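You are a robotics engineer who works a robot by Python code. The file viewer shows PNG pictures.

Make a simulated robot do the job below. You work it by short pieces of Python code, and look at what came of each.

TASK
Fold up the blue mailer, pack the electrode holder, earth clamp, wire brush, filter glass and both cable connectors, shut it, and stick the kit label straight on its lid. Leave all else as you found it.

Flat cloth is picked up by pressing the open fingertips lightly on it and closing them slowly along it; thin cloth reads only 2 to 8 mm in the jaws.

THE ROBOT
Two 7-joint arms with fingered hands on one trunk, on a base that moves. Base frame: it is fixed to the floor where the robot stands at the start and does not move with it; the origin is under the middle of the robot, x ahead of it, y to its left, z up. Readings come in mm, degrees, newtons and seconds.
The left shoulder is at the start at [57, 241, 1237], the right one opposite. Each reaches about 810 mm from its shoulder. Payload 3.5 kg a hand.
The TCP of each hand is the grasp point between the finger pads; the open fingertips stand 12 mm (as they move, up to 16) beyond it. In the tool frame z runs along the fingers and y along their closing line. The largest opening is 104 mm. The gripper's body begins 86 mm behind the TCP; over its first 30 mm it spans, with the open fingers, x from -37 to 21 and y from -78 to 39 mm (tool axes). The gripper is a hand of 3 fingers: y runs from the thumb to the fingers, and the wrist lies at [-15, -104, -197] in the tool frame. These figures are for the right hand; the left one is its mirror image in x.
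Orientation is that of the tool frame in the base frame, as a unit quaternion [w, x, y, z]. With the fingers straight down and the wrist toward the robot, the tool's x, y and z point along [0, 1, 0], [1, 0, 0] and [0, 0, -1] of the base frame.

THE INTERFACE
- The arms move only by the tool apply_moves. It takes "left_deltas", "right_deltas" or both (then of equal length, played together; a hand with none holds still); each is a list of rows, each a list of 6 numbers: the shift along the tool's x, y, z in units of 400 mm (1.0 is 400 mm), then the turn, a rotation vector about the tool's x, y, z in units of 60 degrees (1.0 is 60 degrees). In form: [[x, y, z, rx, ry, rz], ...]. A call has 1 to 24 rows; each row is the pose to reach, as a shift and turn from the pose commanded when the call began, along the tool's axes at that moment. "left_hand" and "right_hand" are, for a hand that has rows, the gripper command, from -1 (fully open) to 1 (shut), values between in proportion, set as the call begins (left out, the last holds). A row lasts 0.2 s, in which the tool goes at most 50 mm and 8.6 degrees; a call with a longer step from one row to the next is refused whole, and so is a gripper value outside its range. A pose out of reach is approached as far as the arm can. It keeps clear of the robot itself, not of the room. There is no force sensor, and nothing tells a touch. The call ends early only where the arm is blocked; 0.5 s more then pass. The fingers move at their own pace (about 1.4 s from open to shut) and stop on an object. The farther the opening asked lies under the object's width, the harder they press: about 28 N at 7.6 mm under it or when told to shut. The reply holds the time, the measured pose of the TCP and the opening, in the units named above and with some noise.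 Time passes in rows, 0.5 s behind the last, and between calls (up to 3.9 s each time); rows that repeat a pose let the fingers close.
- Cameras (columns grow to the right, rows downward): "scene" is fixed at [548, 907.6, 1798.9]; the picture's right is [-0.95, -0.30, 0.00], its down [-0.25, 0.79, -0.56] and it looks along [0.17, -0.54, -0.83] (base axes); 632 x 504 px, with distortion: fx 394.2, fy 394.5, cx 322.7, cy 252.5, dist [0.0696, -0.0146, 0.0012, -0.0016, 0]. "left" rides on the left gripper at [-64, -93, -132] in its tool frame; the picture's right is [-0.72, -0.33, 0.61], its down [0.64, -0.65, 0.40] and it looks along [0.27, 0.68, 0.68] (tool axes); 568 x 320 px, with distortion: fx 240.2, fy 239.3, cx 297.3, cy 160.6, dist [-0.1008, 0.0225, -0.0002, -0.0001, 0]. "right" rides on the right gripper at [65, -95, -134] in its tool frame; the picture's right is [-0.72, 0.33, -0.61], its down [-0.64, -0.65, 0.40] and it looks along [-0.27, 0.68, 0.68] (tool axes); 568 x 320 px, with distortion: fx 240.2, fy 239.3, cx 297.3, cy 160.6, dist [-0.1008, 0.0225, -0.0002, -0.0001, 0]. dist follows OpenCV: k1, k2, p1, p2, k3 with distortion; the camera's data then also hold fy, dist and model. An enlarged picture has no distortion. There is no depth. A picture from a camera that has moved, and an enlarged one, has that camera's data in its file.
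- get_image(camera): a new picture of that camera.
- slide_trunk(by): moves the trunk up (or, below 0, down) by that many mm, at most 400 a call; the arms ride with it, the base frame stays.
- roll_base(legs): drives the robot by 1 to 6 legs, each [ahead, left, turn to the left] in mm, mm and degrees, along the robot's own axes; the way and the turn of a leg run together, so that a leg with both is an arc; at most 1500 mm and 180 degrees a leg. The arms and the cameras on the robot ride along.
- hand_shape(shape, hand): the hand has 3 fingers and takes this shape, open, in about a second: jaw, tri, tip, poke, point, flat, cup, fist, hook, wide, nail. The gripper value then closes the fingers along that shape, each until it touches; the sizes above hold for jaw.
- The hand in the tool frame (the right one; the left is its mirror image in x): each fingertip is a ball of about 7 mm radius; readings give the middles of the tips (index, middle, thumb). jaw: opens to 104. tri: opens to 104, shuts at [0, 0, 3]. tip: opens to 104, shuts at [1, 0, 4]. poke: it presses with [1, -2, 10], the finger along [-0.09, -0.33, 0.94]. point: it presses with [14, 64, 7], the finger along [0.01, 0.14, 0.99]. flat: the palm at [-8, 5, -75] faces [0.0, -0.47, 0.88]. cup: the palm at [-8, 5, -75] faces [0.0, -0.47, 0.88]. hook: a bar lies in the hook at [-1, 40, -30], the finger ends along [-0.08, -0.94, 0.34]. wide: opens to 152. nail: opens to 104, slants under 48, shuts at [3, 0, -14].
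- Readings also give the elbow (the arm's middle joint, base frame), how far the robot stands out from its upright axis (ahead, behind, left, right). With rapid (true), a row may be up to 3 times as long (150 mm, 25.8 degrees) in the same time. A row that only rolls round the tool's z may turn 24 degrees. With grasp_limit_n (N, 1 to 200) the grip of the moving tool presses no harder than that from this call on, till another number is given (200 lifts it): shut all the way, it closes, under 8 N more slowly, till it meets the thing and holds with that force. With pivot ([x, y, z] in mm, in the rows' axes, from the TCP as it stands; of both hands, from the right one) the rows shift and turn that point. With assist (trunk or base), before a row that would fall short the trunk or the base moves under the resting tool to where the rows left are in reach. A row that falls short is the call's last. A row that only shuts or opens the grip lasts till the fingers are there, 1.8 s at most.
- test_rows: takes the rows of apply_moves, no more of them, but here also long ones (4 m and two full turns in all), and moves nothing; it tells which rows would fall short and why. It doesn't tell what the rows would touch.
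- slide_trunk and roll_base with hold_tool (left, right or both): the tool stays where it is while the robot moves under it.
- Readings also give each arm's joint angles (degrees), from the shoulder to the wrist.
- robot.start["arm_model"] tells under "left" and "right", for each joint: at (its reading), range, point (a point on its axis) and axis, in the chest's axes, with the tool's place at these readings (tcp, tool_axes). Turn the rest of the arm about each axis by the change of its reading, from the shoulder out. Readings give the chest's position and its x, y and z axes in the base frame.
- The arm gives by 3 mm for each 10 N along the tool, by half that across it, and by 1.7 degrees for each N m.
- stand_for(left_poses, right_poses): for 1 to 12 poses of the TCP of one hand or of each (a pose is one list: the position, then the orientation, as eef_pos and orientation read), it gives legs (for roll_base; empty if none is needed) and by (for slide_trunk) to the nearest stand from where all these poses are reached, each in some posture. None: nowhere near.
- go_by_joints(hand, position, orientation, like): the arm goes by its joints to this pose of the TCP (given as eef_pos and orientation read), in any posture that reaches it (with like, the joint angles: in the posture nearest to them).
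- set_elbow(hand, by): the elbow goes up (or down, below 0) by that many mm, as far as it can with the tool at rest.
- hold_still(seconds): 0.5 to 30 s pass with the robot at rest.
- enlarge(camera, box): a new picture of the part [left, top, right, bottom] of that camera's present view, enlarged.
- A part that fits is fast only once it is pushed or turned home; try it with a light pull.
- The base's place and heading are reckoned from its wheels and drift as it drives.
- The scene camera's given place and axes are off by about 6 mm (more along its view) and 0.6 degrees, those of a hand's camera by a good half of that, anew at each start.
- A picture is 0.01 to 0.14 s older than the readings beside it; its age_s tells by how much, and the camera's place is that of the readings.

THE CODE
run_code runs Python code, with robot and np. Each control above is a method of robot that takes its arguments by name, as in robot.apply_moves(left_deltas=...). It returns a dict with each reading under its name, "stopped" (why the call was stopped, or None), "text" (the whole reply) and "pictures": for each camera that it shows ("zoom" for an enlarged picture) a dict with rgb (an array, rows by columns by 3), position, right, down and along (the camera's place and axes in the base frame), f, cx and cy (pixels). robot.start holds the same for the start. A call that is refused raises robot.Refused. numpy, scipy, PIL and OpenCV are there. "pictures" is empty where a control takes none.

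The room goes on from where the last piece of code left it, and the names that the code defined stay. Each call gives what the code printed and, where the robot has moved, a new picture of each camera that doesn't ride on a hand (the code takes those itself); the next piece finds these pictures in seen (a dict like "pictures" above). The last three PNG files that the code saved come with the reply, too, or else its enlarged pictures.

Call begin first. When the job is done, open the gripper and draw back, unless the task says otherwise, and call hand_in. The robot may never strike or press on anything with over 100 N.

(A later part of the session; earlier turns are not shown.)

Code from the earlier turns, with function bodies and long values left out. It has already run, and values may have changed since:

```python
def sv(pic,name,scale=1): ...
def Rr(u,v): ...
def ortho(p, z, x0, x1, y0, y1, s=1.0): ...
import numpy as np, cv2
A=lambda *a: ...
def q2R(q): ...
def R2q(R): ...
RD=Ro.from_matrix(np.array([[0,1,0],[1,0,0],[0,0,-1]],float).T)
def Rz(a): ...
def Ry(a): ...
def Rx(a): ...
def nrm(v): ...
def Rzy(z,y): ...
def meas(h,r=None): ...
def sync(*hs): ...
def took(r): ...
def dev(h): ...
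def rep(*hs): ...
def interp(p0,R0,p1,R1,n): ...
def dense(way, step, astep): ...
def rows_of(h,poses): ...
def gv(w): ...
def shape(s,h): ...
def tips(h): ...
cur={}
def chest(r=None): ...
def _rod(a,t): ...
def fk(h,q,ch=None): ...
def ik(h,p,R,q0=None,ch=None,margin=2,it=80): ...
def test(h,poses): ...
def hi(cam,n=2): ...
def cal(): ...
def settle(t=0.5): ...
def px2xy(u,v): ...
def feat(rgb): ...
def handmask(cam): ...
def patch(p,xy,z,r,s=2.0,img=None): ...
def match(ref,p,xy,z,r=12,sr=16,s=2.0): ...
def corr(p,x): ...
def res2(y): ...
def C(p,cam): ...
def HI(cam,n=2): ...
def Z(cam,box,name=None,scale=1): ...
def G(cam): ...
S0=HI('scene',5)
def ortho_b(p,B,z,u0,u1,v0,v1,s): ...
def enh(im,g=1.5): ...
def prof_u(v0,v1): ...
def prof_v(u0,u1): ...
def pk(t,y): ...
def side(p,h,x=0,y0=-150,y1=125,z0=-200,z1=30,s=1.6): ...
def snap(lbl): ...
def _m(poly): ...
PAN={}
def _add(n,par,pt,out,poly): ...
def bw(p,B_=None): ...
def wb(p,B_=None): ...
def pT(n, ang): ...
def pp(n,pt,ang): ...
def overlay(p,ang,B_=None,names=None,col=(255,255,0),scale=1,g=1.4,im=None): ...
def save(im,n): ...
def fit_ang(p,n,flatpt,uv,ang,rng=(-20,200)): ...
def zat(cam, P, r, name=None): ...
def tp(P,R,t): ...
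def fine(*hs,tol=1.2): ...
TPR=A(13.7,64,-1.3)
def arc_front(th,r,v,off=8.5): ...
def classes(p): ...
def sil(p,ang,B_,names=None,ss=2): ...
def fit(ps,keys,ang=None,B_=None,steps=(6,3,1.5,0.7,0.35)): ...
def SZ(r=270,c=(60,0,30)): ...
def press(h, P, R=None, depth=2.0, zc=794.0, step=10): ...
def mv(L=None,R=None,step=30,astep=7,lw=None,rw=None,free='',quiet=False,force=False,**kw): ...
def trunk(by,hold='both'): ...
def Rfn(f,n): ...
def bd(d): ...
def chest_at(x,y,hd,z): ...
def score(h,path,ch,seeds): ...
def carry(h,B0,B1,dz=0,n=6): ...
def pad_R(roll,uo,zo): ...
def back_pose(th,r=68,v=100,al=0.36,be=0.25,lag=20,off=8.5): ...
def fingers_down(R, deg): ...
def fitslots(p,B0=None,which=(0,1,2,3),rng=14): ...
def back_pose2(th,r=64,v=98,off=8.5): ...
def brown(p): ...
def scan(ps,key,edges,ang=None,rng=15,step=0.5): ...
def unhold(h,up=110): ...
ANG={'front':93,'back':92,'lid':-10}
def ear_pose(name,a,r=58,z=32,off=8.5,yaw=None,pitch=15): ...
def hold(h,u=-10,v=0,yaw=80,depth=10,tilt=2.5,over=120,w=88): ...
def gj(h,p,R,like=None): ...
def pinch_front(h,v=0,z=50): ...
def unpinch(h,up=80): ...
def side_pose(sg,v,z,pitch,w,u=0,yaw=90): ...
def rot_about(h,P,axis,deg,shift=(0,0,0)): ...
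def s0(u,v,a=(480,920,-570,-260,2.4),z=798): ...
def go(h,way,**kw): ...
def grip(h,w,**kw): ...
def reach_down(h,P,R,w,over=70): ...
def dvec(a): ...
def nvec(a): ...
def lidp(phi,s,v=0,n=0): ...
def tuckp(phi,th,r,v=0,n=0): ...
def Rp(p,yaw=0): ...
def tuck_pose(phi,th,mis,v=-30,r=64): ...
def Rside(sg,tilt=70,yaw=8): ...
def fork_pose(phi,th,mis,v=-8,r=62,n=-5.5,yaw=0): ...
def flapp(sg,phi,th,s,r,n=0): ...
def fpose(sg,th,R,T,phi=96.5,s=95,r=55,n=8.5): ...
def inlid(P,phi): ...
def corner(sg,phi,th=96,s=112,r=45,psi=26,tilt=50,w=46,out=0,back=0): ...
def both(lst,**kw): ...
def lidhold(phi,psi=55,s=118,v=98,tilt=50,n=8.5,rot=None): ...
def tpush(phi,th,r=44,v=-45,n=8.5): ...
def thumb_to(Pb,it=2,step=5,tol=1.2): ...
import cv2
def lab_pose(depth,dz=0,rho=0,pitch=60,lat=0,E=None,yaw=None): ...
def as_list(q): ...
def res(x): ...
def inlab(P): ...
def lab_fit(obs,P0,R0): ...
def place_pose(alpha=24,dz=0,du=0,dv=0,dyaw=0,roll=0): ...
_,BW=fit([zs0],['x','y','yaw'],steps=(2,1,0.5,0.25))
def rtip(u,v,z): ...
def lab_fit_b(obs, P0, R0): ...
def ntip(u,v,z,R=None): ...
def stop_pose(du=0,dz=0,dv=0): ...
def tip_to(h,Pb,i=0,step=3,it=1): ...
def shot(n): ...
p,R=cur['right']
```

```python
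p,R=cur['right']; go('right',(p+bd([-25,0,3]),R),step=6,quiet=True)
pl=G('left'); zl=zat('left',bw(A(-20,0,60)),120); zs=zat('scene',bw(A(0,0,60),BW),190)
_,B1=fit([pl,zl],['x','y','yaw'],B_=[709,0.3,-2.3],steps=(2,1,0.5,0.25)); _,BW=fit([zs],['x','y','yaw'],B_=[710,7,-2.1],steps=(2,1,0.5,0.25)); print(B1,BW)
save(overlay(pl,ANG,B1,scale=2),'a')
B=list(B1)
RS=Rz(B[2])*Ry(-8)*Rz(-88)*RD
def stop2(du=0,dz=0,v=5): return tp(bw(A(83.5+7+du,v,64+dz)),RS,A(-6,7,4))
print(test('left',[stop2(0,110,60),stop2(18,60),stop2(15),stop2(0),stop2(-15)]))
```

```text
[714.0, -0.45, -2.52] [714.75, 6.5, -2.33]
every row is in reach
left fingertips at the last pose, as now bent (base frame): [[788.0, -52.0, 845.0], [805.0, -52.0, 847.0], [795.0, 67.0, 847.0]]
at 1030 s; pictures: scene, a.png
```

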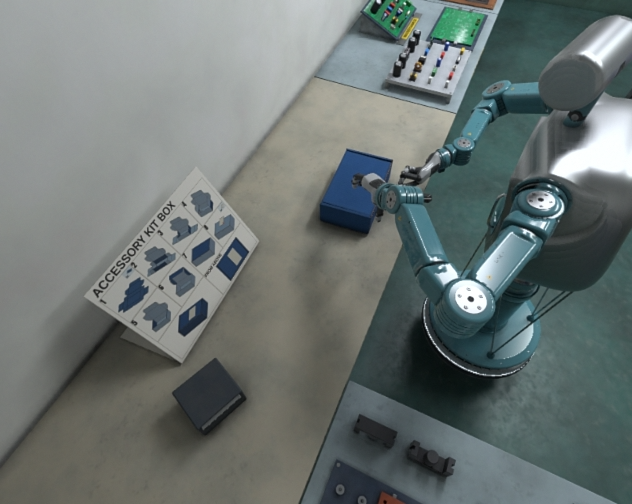

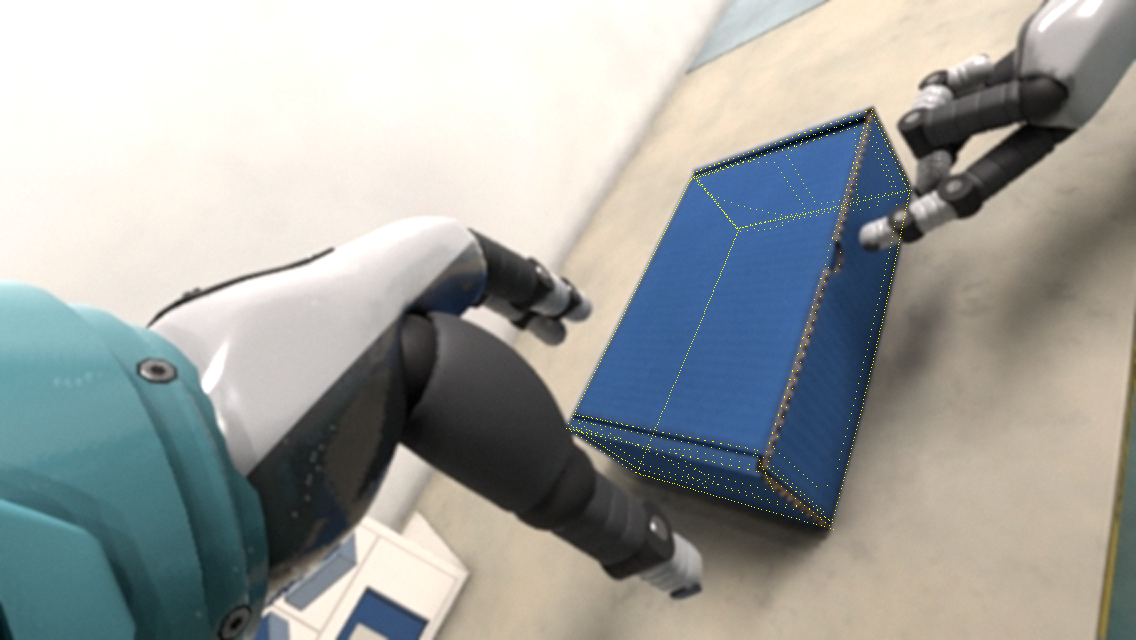

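```python
go('left',[stop2(0,110,70),stop2(18,60)],lw=0,grasp_limit_n=15,quiet=True); sync('left')
go('left',[stop2(15),stop2(4)],step=12,quiet=True); sync('left')
go('left',stop2(-3),step=2); print([wb(t) for t in tips('left')])
zs=zat('scene',bw(A(0,0,60),BW),190); pl=G('left')
_,BW1=fit([zs],['x','y','yaw'],B_=BW,steps=(2,1,0.5,0.25)); _,B1=fit([pl],['x','yaw'],steps=(2,1,0.5,0.25)); print(BW1,B1)
save(overlay(pl,ANG,B1,scale=2),'a'); save(overlay(zs,ANG,BW1,scale=2),'b')
```

```text
L pos [807.1   8.1 848.8] dev [0.  0.4 0. ] ang [-0.   0.2  0.1] w 0.0 j [ 92  28 -80  55 107 -61 -60]
[array([85.1, 10.9, 63. ]), array([103.5,  13. ,  68.1]), array([92.5, 16. , 66.9])]
[711.5, 7.0, -2.18] [709.5, -0.45, -2.82]
at 1036 s; pictures: scene, a.png, b.png
```

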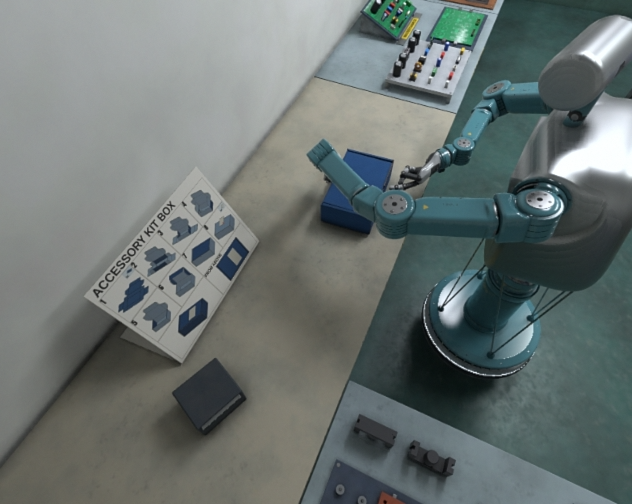

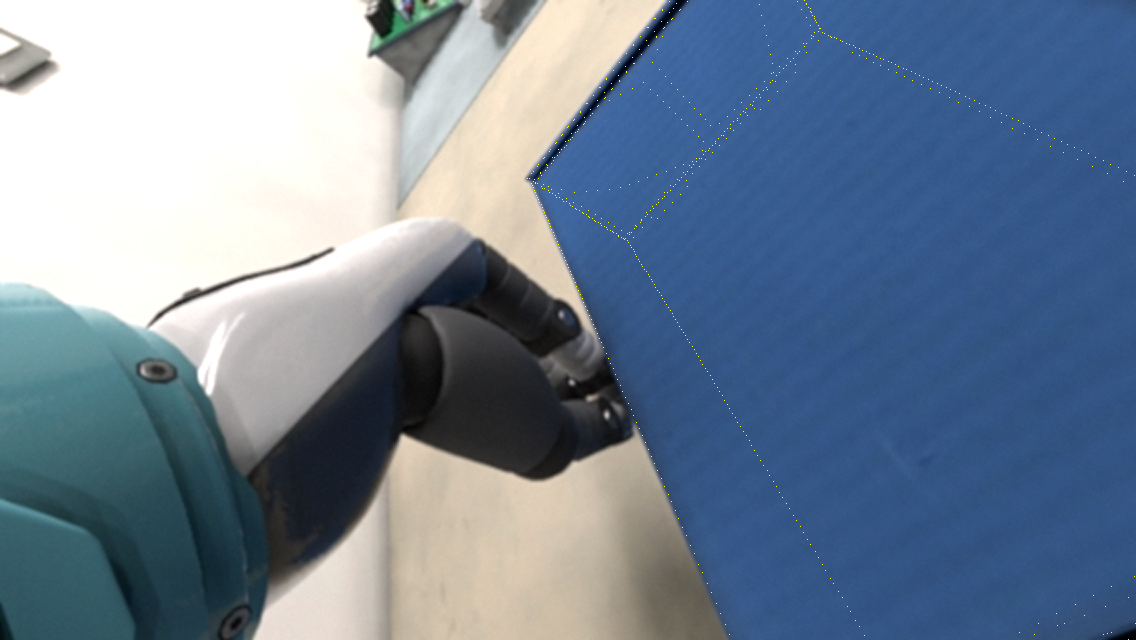

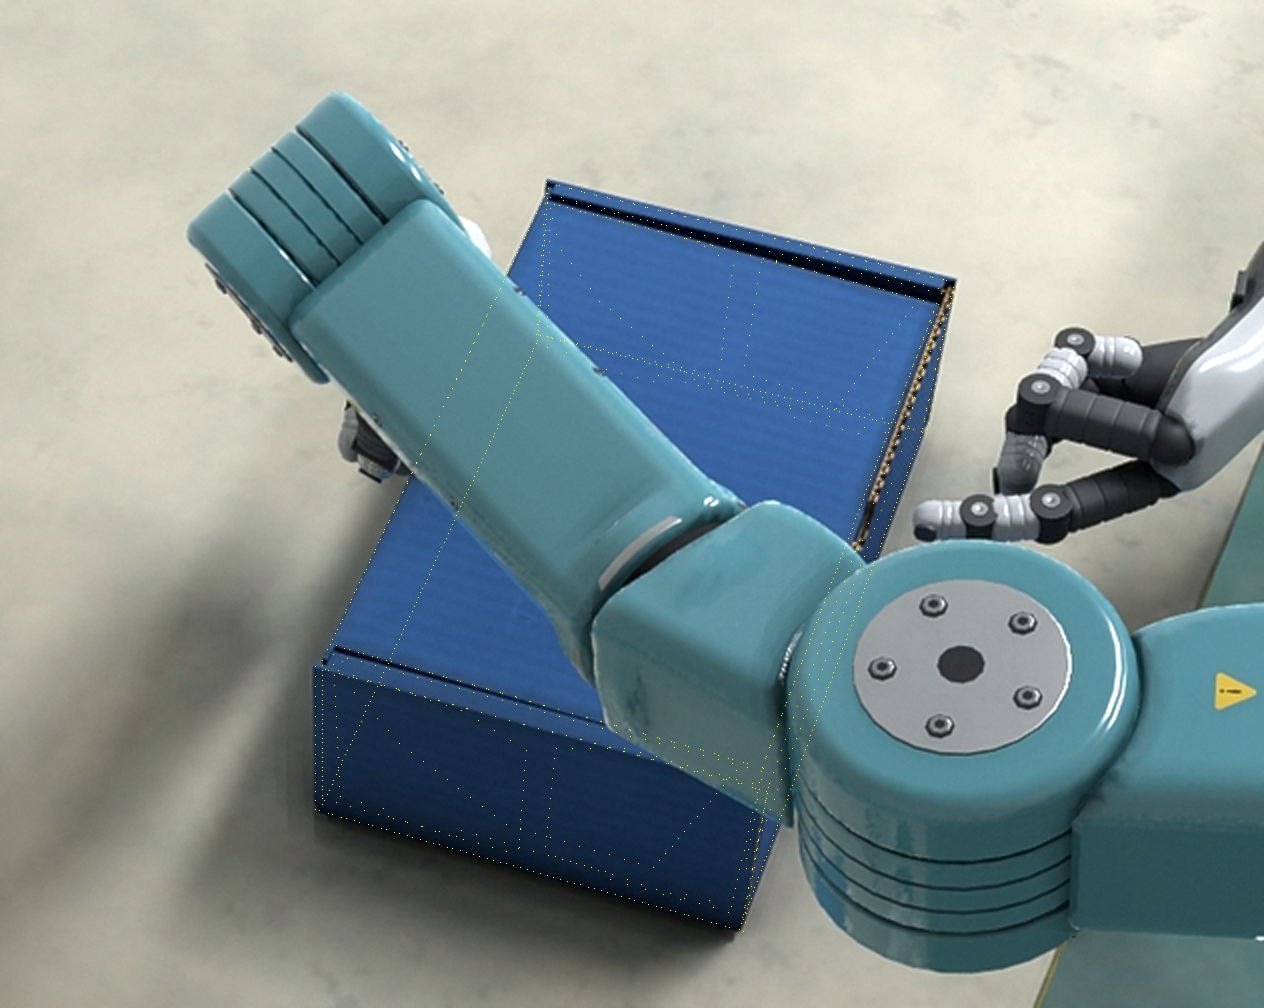

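```python
B=[710.5,-0.3,-2.4]; BW=list(BW1)
def shot(n):
    z=zat('scene',bw(A(-82,-30,84),BW),70); save(cv2.resize(enh(z['rgb'],1.6),None,fx=1.5,fy=1.5,interpolation=cv2.INTER_CUBIC),n)
tip_to('right',A(-91,0.5,84),step=5); tip_to('right',A(-86,0.5,84),step=2,it=2)
p,R=cur['right']
go('right',(p+bd([0,0,-5]),R),step=1.5); print(wb(tips('right')[0]))
go('right',(p+bd([9,0,-5]),R),step=1.5); print(wb(tips('right')[0]), dev('left')[0])
shot('a')
go('right',(p+bd([10,0,6]),R),step=1.5); print(wb(tips('right')[0]), dev('left')[0])
shot('b')
```

```text
tip [-90.4   1.5  82.5] dev [ 0.6  0.9 -1.5]
tip [-86.2   1.2  84.4] dev [-0.1  0.7  0.4]
R pos [628.1 -57.4 875.3] dev [-0.   0.5  3.3] ang [ 0.6 -0.3  0.1] w 96.0 j [ 65  32 -90 117 -35 -32   4]
[-86.2   1.2  83.7]
R pos [635.4 -56.6 876.7] dev [-1.7  1.7  4.7] ang [ 0.8 -0.1  0.4] w 0.0 j [ 67  32 -90 115 -36 -31   6]
[-80.5   4.6  83.8] [-0.4  0.4  0.1]
R pos [639.5 -58.5 884.1] dev [ 1.4 -0.1  1.1] ang [-0.1 -0.  -0.1] w 0.0 j [ 69  31 -91 116 -33 -32   4]
[-74.7   0.9  91.1] [-0.2  0.3  0. ]
at 1045 s; pictures: scene, a.png, b.png
```

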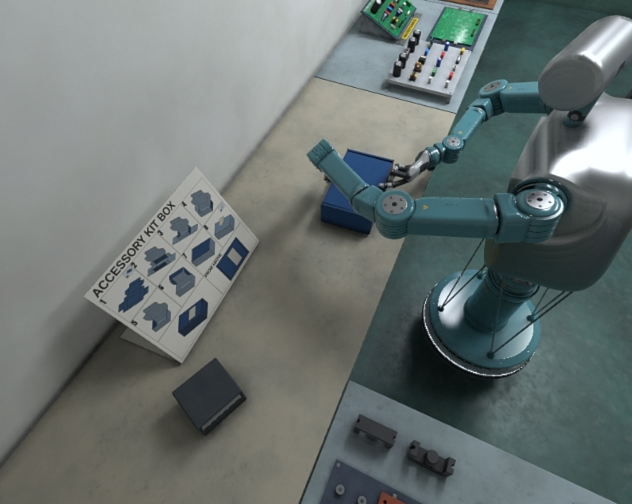

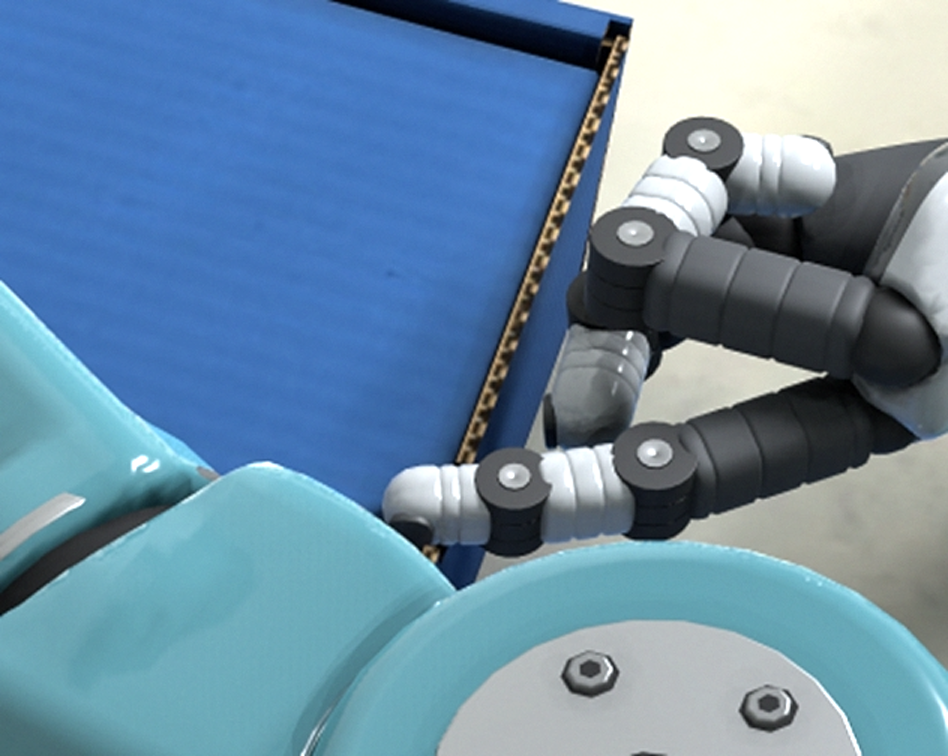

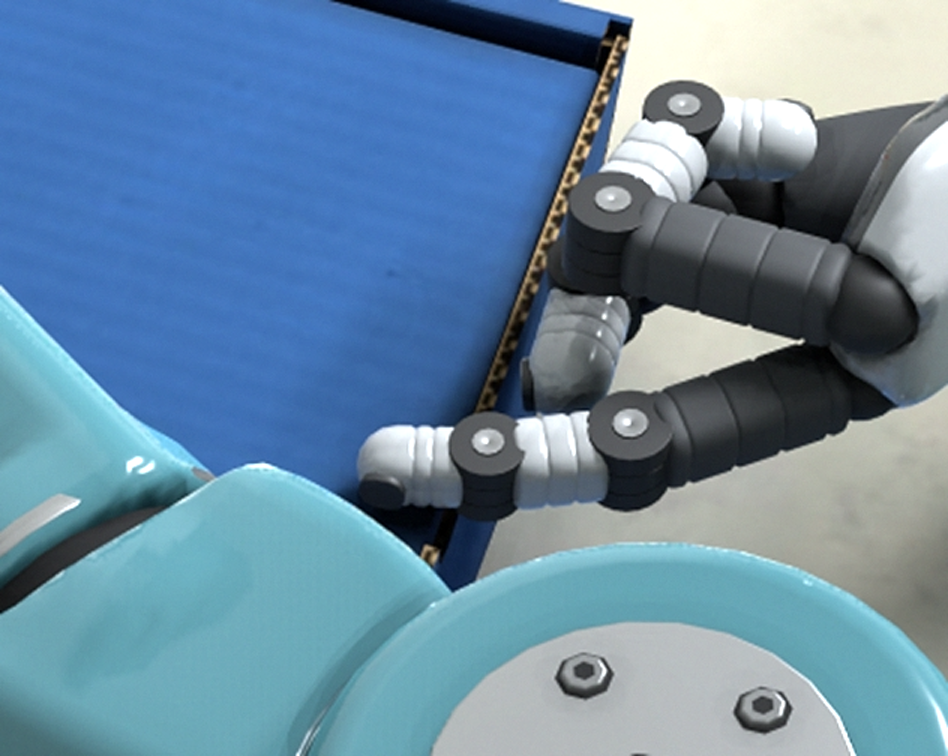

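```python
for n in ['front','fl','bl','sl','pl','il']:
    print(n,PAN[n]['poly'][:,:2].round(1).tolist())
for a in (90,86,82,78,74):
    a2=dict(ANG); a2['front']=a; a2['fl']=90
    print(a,[np.round(pp('fl',P,a2)[[0,2]],1).tolist() for P in PAN['fl']['poly']])
o=ortho(S0,783,330,1130,-150,450,1.4) if False else None
sv(zat('scene',bw(A(-82,-110,84),BW),35),'a',1.5)
```

```text
front [[-81.4, -130.5], [-81.4, 130.5], [-162.6, 130.5], [-162.6, 10.0], [-155.0, 7.0], [-152.6, 0.0], [-155.0, -7.0], [-162.6, -10.0], [-162.6, -130.5]]
fl [[-85.0, 130.5], [-85.0, 203.0], [-89.0, 207.5], [-145.0, 207.5], [-157.0, 183.0], [-160.0, 130.5]]
bl [[85.0, 130.5], [85.0, 203.0], [89.0, 207.5], [145.0, 207.5], [157.0, 183.0], [160.0, 130.5]]
sl [[-83.0, 133.8], [83.0, 133.8], [83.0, 214.6], [-83.0, 214.6]]
pl [[-79.0, 214.6], [79.0, 214.6], [79.0, 222.2], [-79.0, 222.2]]
il [[-79.0, 222.2], [79.0, 222.2], [76.0, 301.0], [59.0, 301.0], [57.0, 305.0], [30.0, 305.0], [28.0, 301.0], [-28.0, 301.0], [-30.0, 305.0], [-57.0, 305.0], [-59.0, 301.0], [-76.0, 301.0]]
90 [[-81.4, 5.1], [-8.9, 5.1], [-4.4, 9.1], [-4.4, 65.1], [-28.9, 77.1], [-81.4, 80.1]]
86 [[-81.7, 5.1], [-9.3, 10.1], [-5.1, 14.5], [-9.0, 70.3], [-34.3, 80.6], [-86.9, 79.9]]
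82 [[-81.9, 5.1], [-10.1, 15.2], [-6.2, 19.7], [-14.0, 75.2], [-39.9, 83.7], [-92.3, 79.3]]
78 [[-82.1, 5.0], [-11.2, 20.1], [-7.7, 24.9], [-19.3, 79.7], [-45.8, 86.4], [-97.7, 78.4]]
74 [[-82.4, 5.0], [-12.7, 24.9], [-9.5, 30.0], [-24.9, 83.9], [-51.8, 88.6], [-103.1, 77.1]]
at 1045 s; pictures: a.png
```

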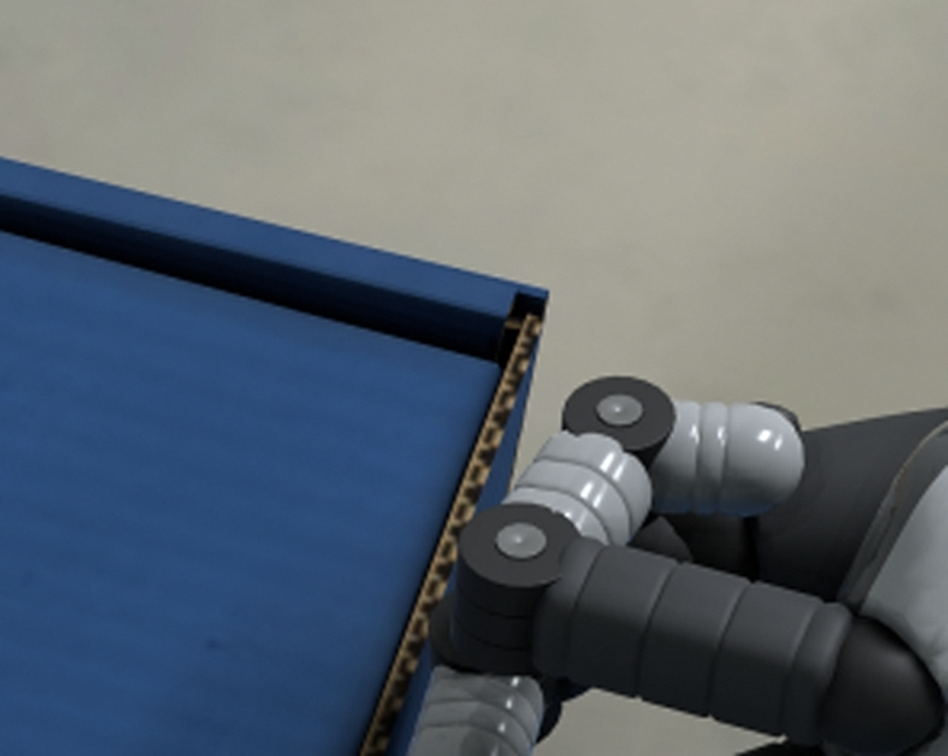

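```python
p,R=cur['right']; go('right',(p+bd([-10,0,45]),R),quiet=True)
RF=Rz(B[2]+88)*Ry(-4)*RD
way=[tp(bw(A(-65,-50,180)),Rz(B[2]+45)*Ry(-45)*Rz(45)*RD,TPR),rtip(-66,-28,150),rtip(-66,-28,100)]
print(test('right',way+[rtip(-84,-28,75),rtip(-76,-28,130)]))
def lpress(u,v,z): return (bw(A(u,v,z)),Rz(B[2]-70)*RD)
lway=[stop2(12),stop2(14,55),lpress(25,45,125),lpress(25,45,102)]
print(test('left',lway))
go('left',lway,step=15,quiet=True)
go('right',way,quiet=True)
pl=G('left'); pr=G('right'); zs=zat('scene',bw(A(0,0,60),BW),190)
_,B1=fit([pr,pl],['x','y','yaw'],steps=(2,1,0.5,0.25)); print(B1)
save(overlay(pr,ANG,B1,scale=2),'a'); save(overlay(pl,ANG,B1,scale=2),'b'); sv(zs,'c')
```

```text
every row is in reach
right fingertips at the last pose, as now bent (base frame): [[635.0, -26.0, 909.0], [652.0, -101.0, 961.0], [627.0, -59.0, 933.0]]
every row is in reach
left fingertips at the last pose, as now bent (base frame): [[729.0, 39.0, 879.0], [747.0, 47.0, 880.0], [735.0, 47.0, 881.0]]
[714.0, 0.2, -3.15]
at 1053 s; pictures: scene, a.png, b.png, c.png
```

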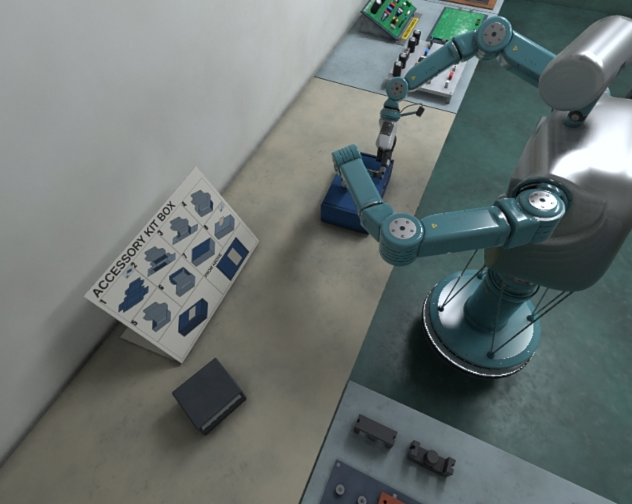

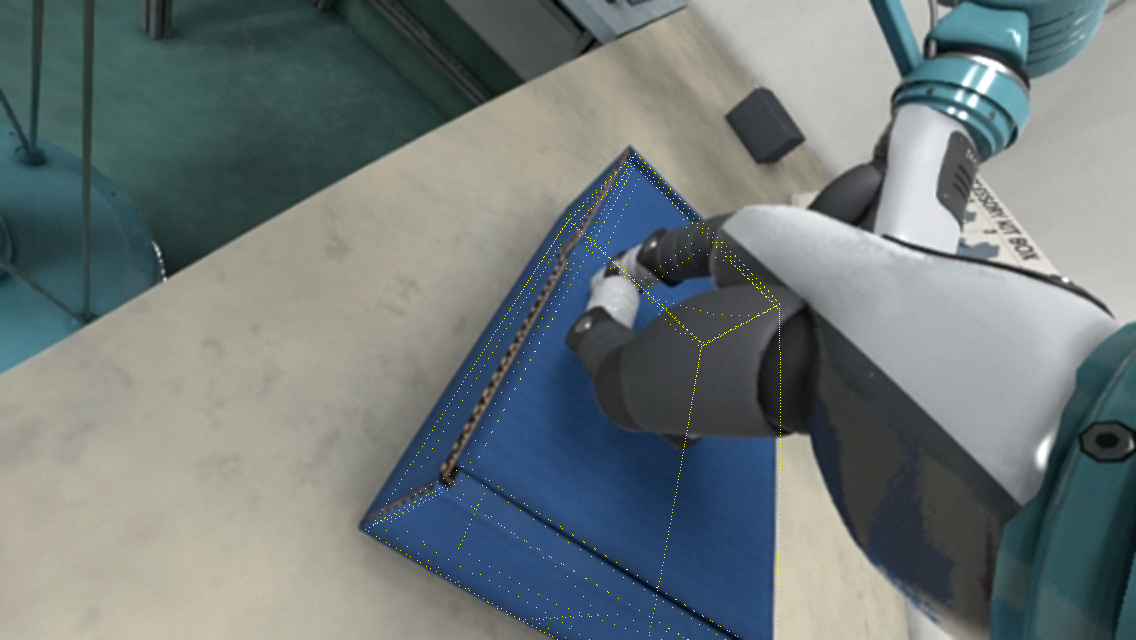

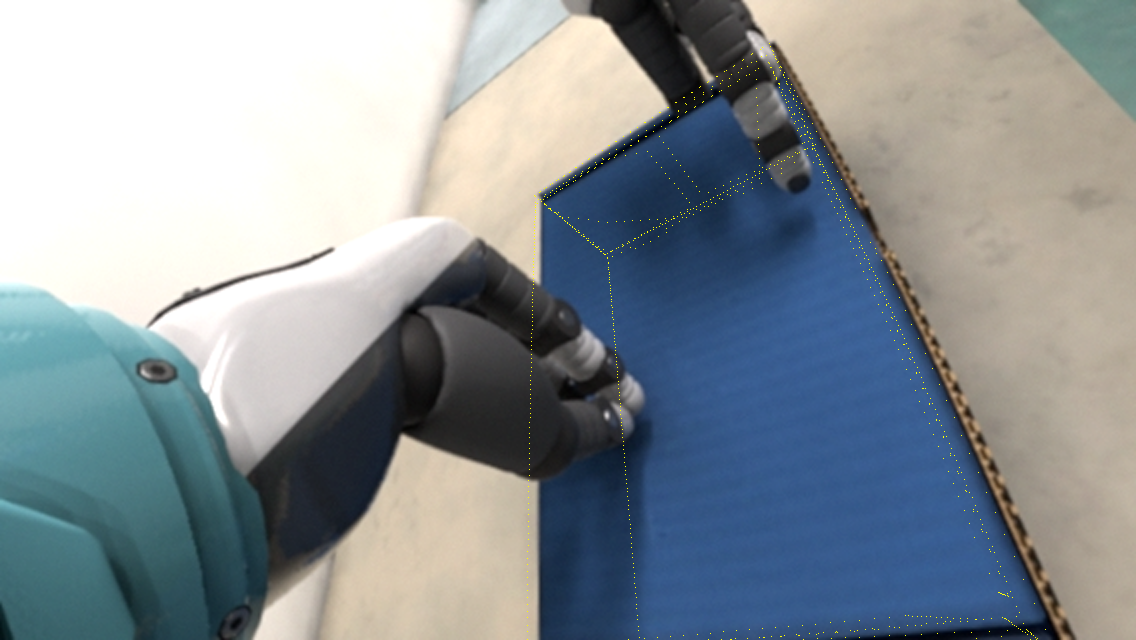

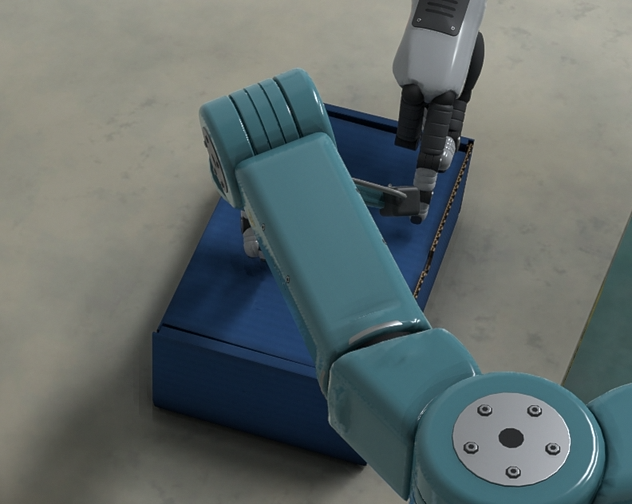

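```python
import inspect
sync('left','right'); rep('left'); rep('right')
print(wb(tips('right')[0]), [wb(t) for t in tips('left')])
z=zat('scene',bw(A(0,0,84),BW),220); save(enh(z['rgb'],1.3),'a')
L=G('left'); R_=G('right')
sv(L,'b',2); sv(R_,'c',2)
```

```text
L pos [736.3  42.1 883.4] dev [0. 0. 0.] ang [0. 0. 0.] w 0.0 j [ 97  46 -86  88  98 -55 -20]
R pos [650.7 -88.8 874.3] dev [0. 0. 0.] ang [0. 0. 0.] w 0.0 j [ 123    5 -136   71   -3   44   95]
[-67.4 -27.9  98.3] [array([16.7, 39.3, 98.7]), array([ 34. ,  47.1, 101.2]), array([ 22.5,  46.5, 101.5])]
at 1053 s; pictures: a.png, b.png, c.png
```

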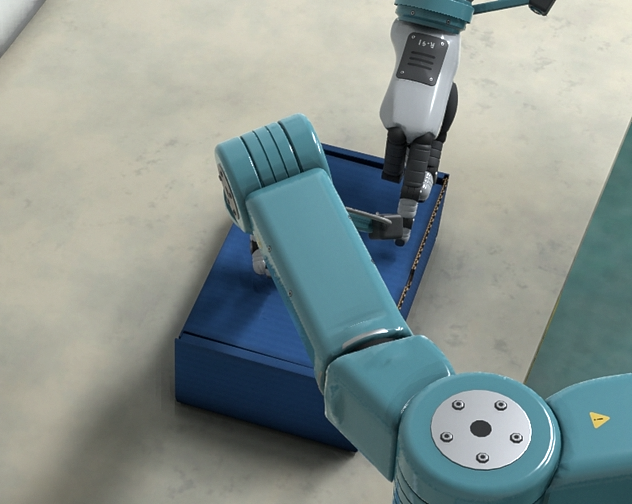

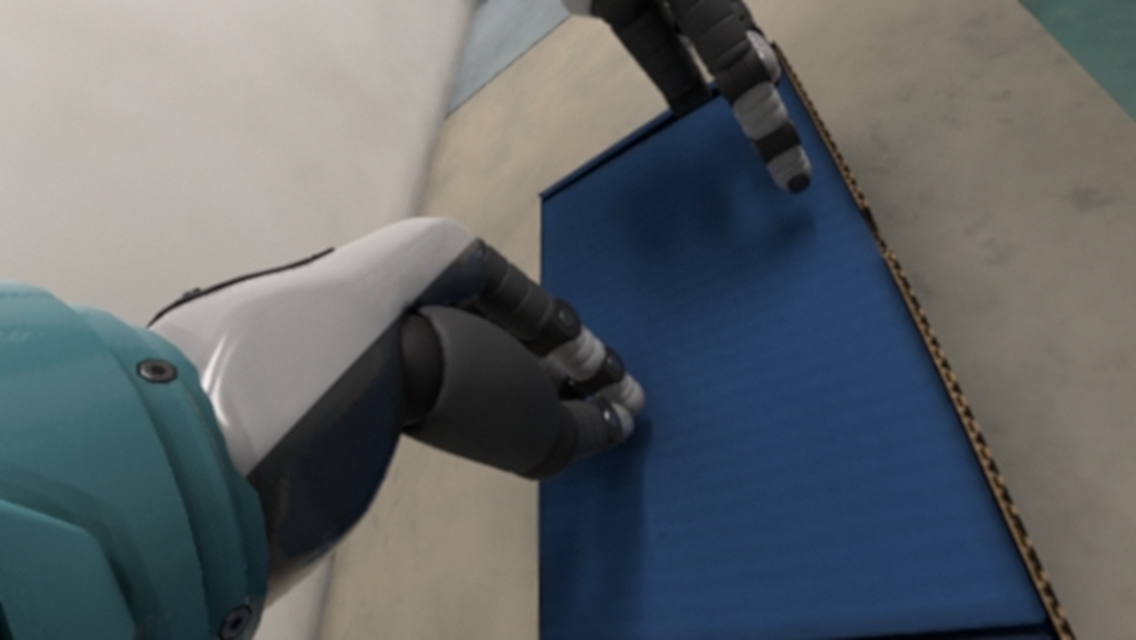

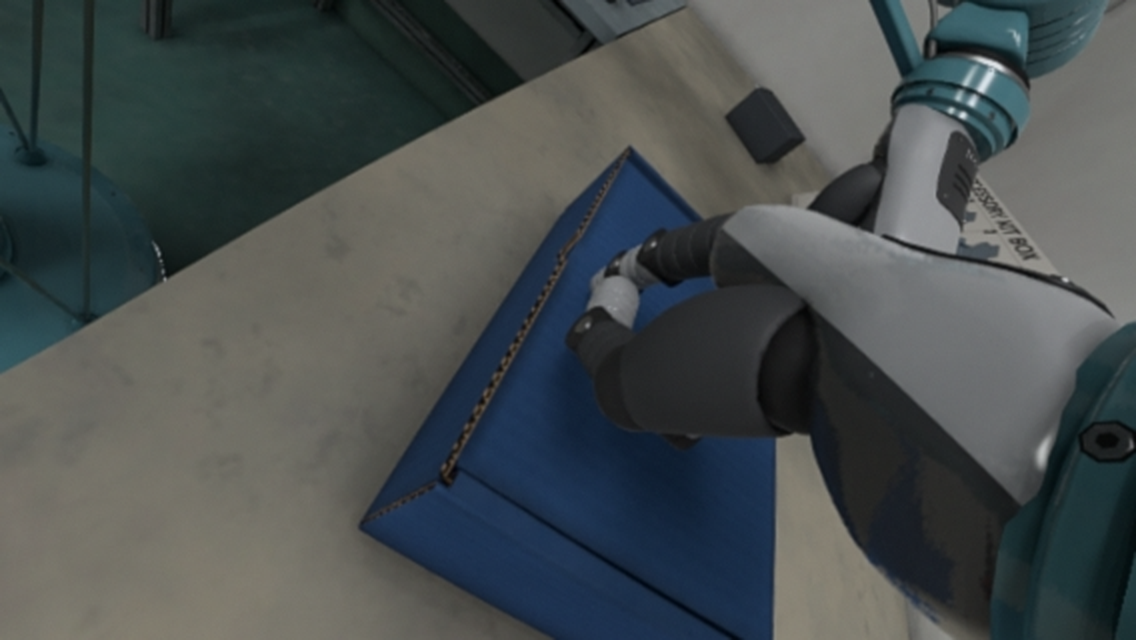

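```python
mv(L=lpress(25,45,91),step=4)
print([wb(t) for t in tips('left')])
tip_to('right',A(-66,-28,90),step=4)
tip_to('right',A(-66,-28,85),step=2)
shot('a'); sv(G('left'),'b',2)
```

```text
L pos [737.   43.6 873.2] dev [-0.4 -0.   2.2] ang [-0.2  0.1  0. ] w 0.0 j [ 96  46 -86  88  98 -54 -22]
[array([17.6, 41.7, 90.5]), array([34.7, 48.6, 91. ]), array([24.1, 49.4, 91.6])]
tip [-63.5 -27.7  90.7] dev [2.5 0.2 0.7]
tip [-66.1 -30.4  84.8] dev [-0.2 -2.4 -0.3]
at 1057 s; pictures: scene, a.png, b.png
```

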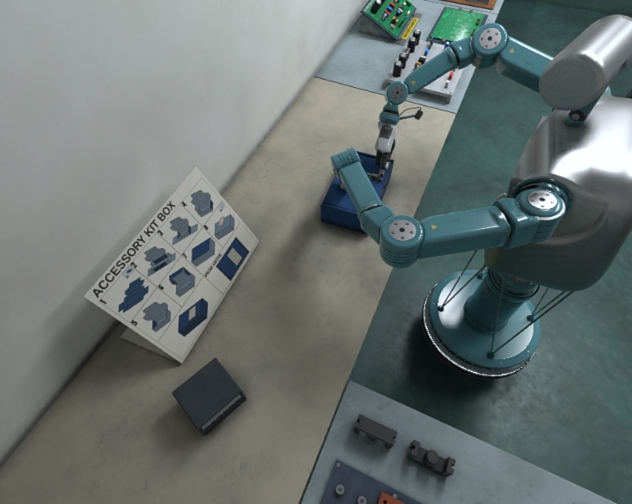

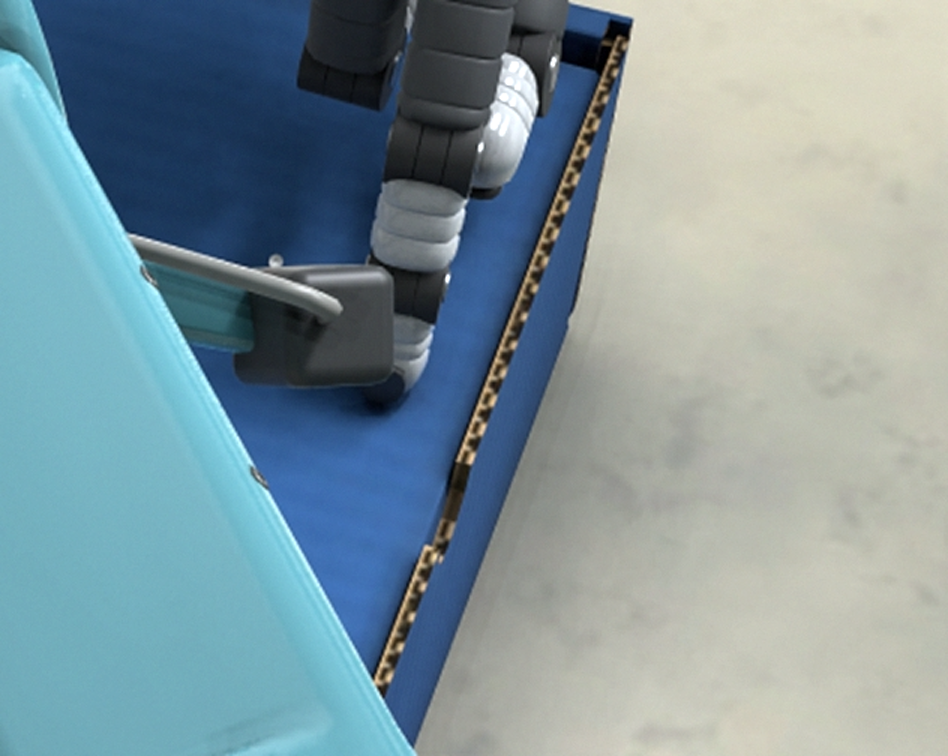

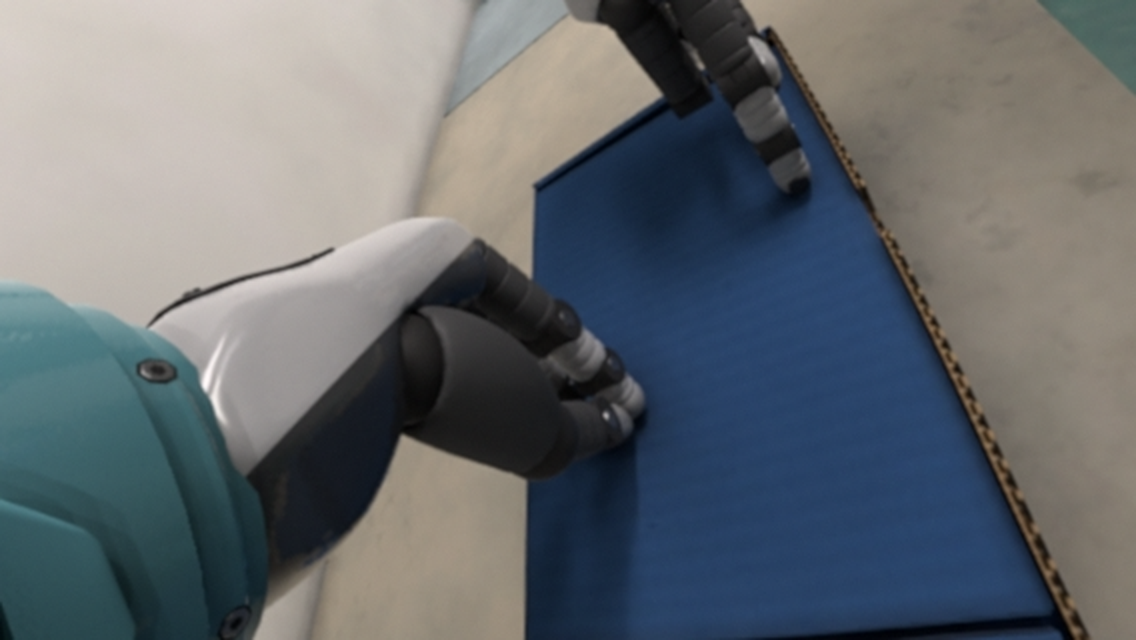

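```python
p,R=cur['right']
def nudge(h,d,step=2,**kw):
    p,R=cur[h]; go(h,(p+bd(A(*d)),R),step=step,quiet=True,**kw)
    print(h,'tips',[np.round(wb(t),1) for t in tips(h)][:(1 if h=='right' else 3)],'dev',np.round(dev(h)[0],1))
nudge('right',(-8,0,-0.5))
nudge('right',(-7,0,0))
shot('a'); sv(G('left'),'b',2)
```

```text
right tips [array([-75.3, -30.4,  85.5])] dev [-1.4 -2.3  1. ]
right tips [array([-81.6, -30.6,  85.4])] dev [-1.  -2.1  0.4]
at 1060 s; pictures: scene, a.png, b.png
```

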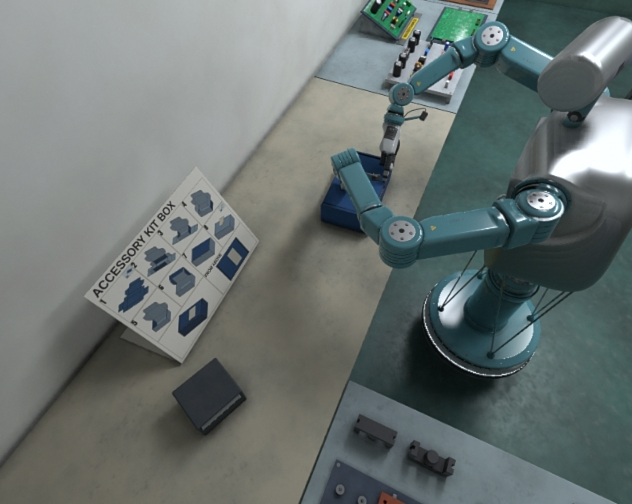

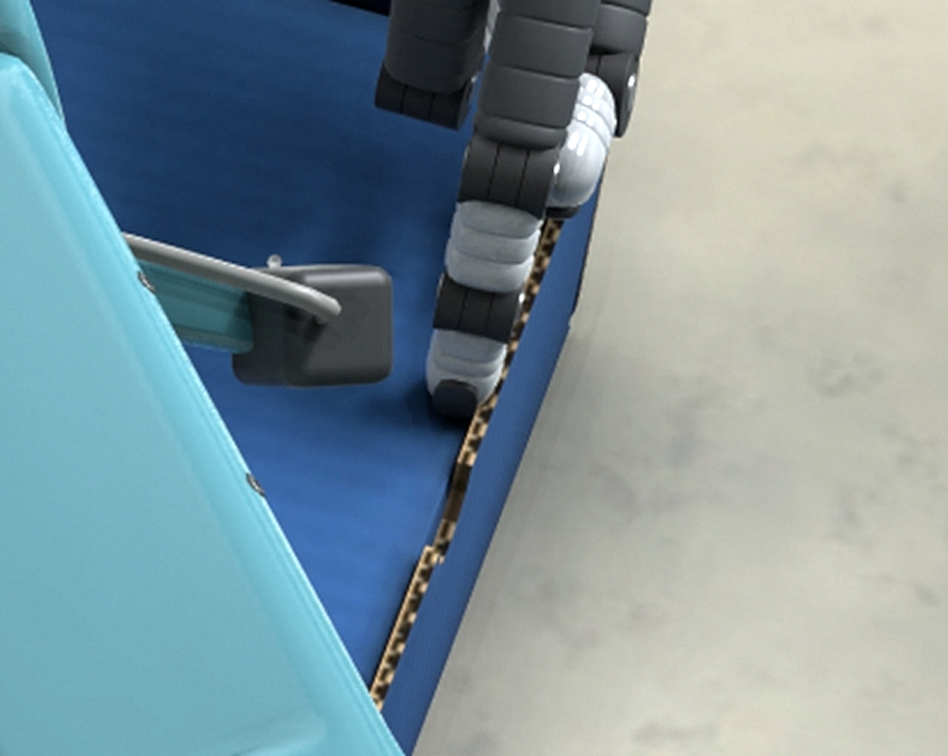

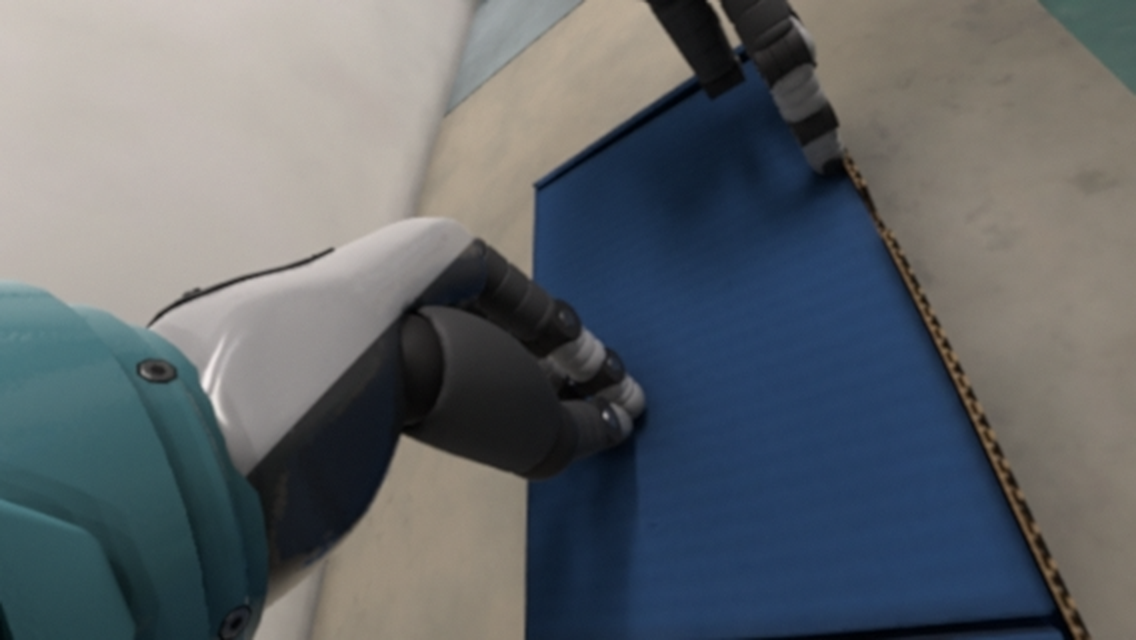

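```python
nudge('right',(-4,0,-1.5))
nudge('right',(-4,0,0))
shot('a'); sv(G('left'),'b',2)
```

```text
right tips [array([-84.7, -28.5,  85. ])] dev [ 0.4 -1.3  0.9]
right tips [array([-85.5, -27.8,  84.7])] dev [ 1.3 -0.5  1.2]
at 1062 s; pictures: scene, a.png, b.png
```

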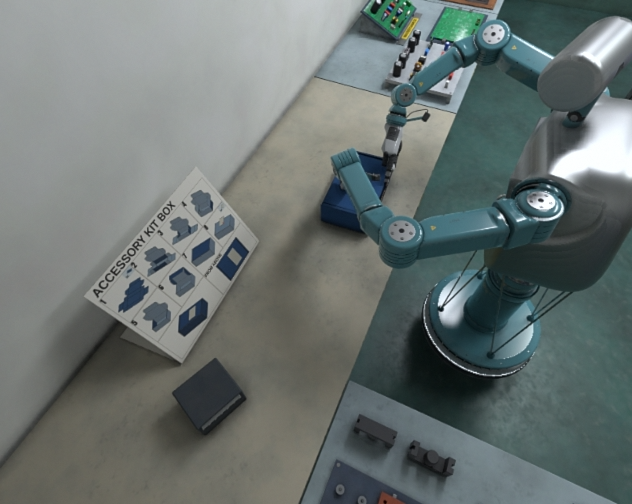

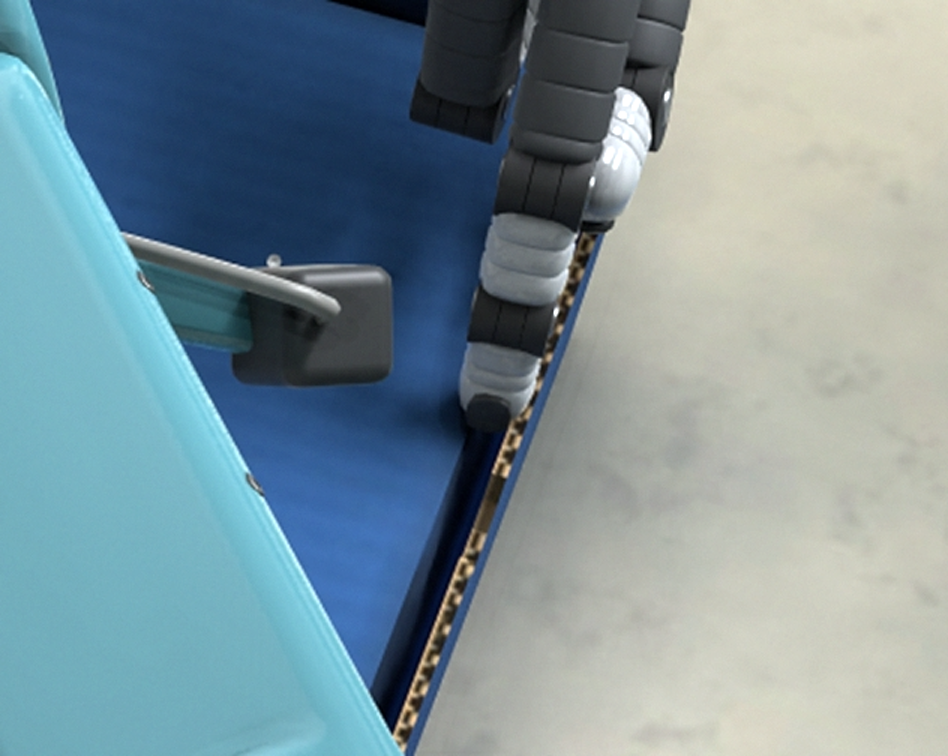

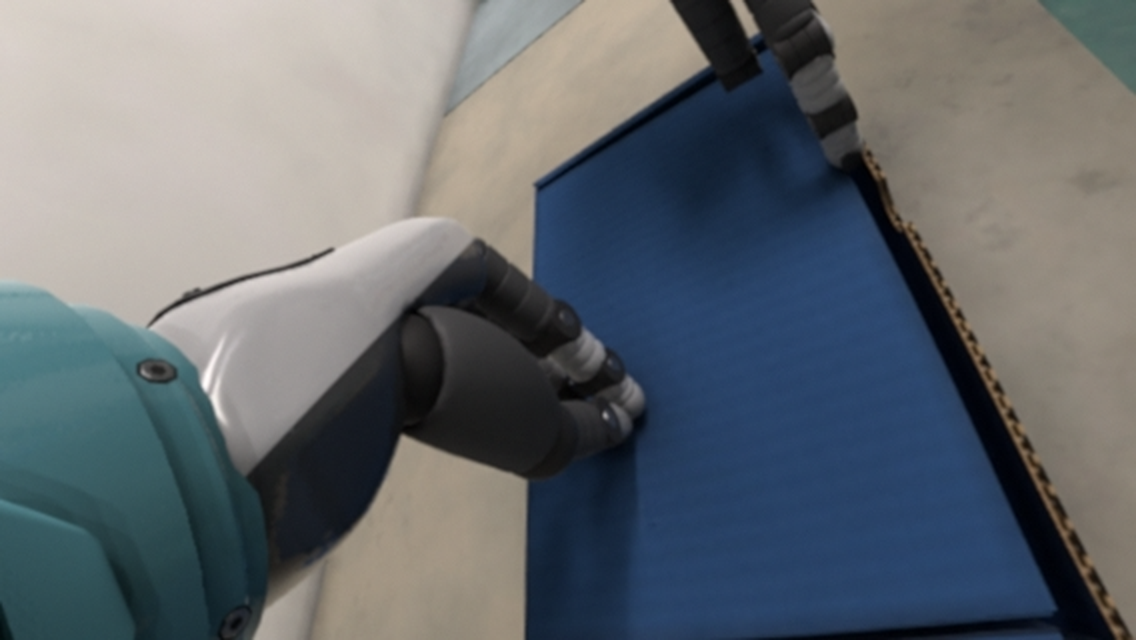

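```python
nudge('right',(0,0,-2))
nudge('left',(4,0,-0.5))
nudge('left',(4,0,0))
print(wb(tips('right')[0]))
shot('a'); sv(G('left'),'b',2)
```

```text
right tips [array([-88.1, -29. ,  84.4])] dev [-0.2 -1.8  2.8]
left tips [array([21.5, 42.1, 90.9]), array([39.8, 48.7, 90.4]), array([28. , 48.6, 92.7])] dev [-0.5  0.5  3.1]
left tips [array([24.8, 41.8, 90.4]), array([43.1, 48.3, 89.9]), array([31.3, 48.3, 92.2])] dev [-1.2  0.1  2.6]
[-85.8 -27.9  84.2]
at 1065 s; pictures: scene, a.png, b.png
```

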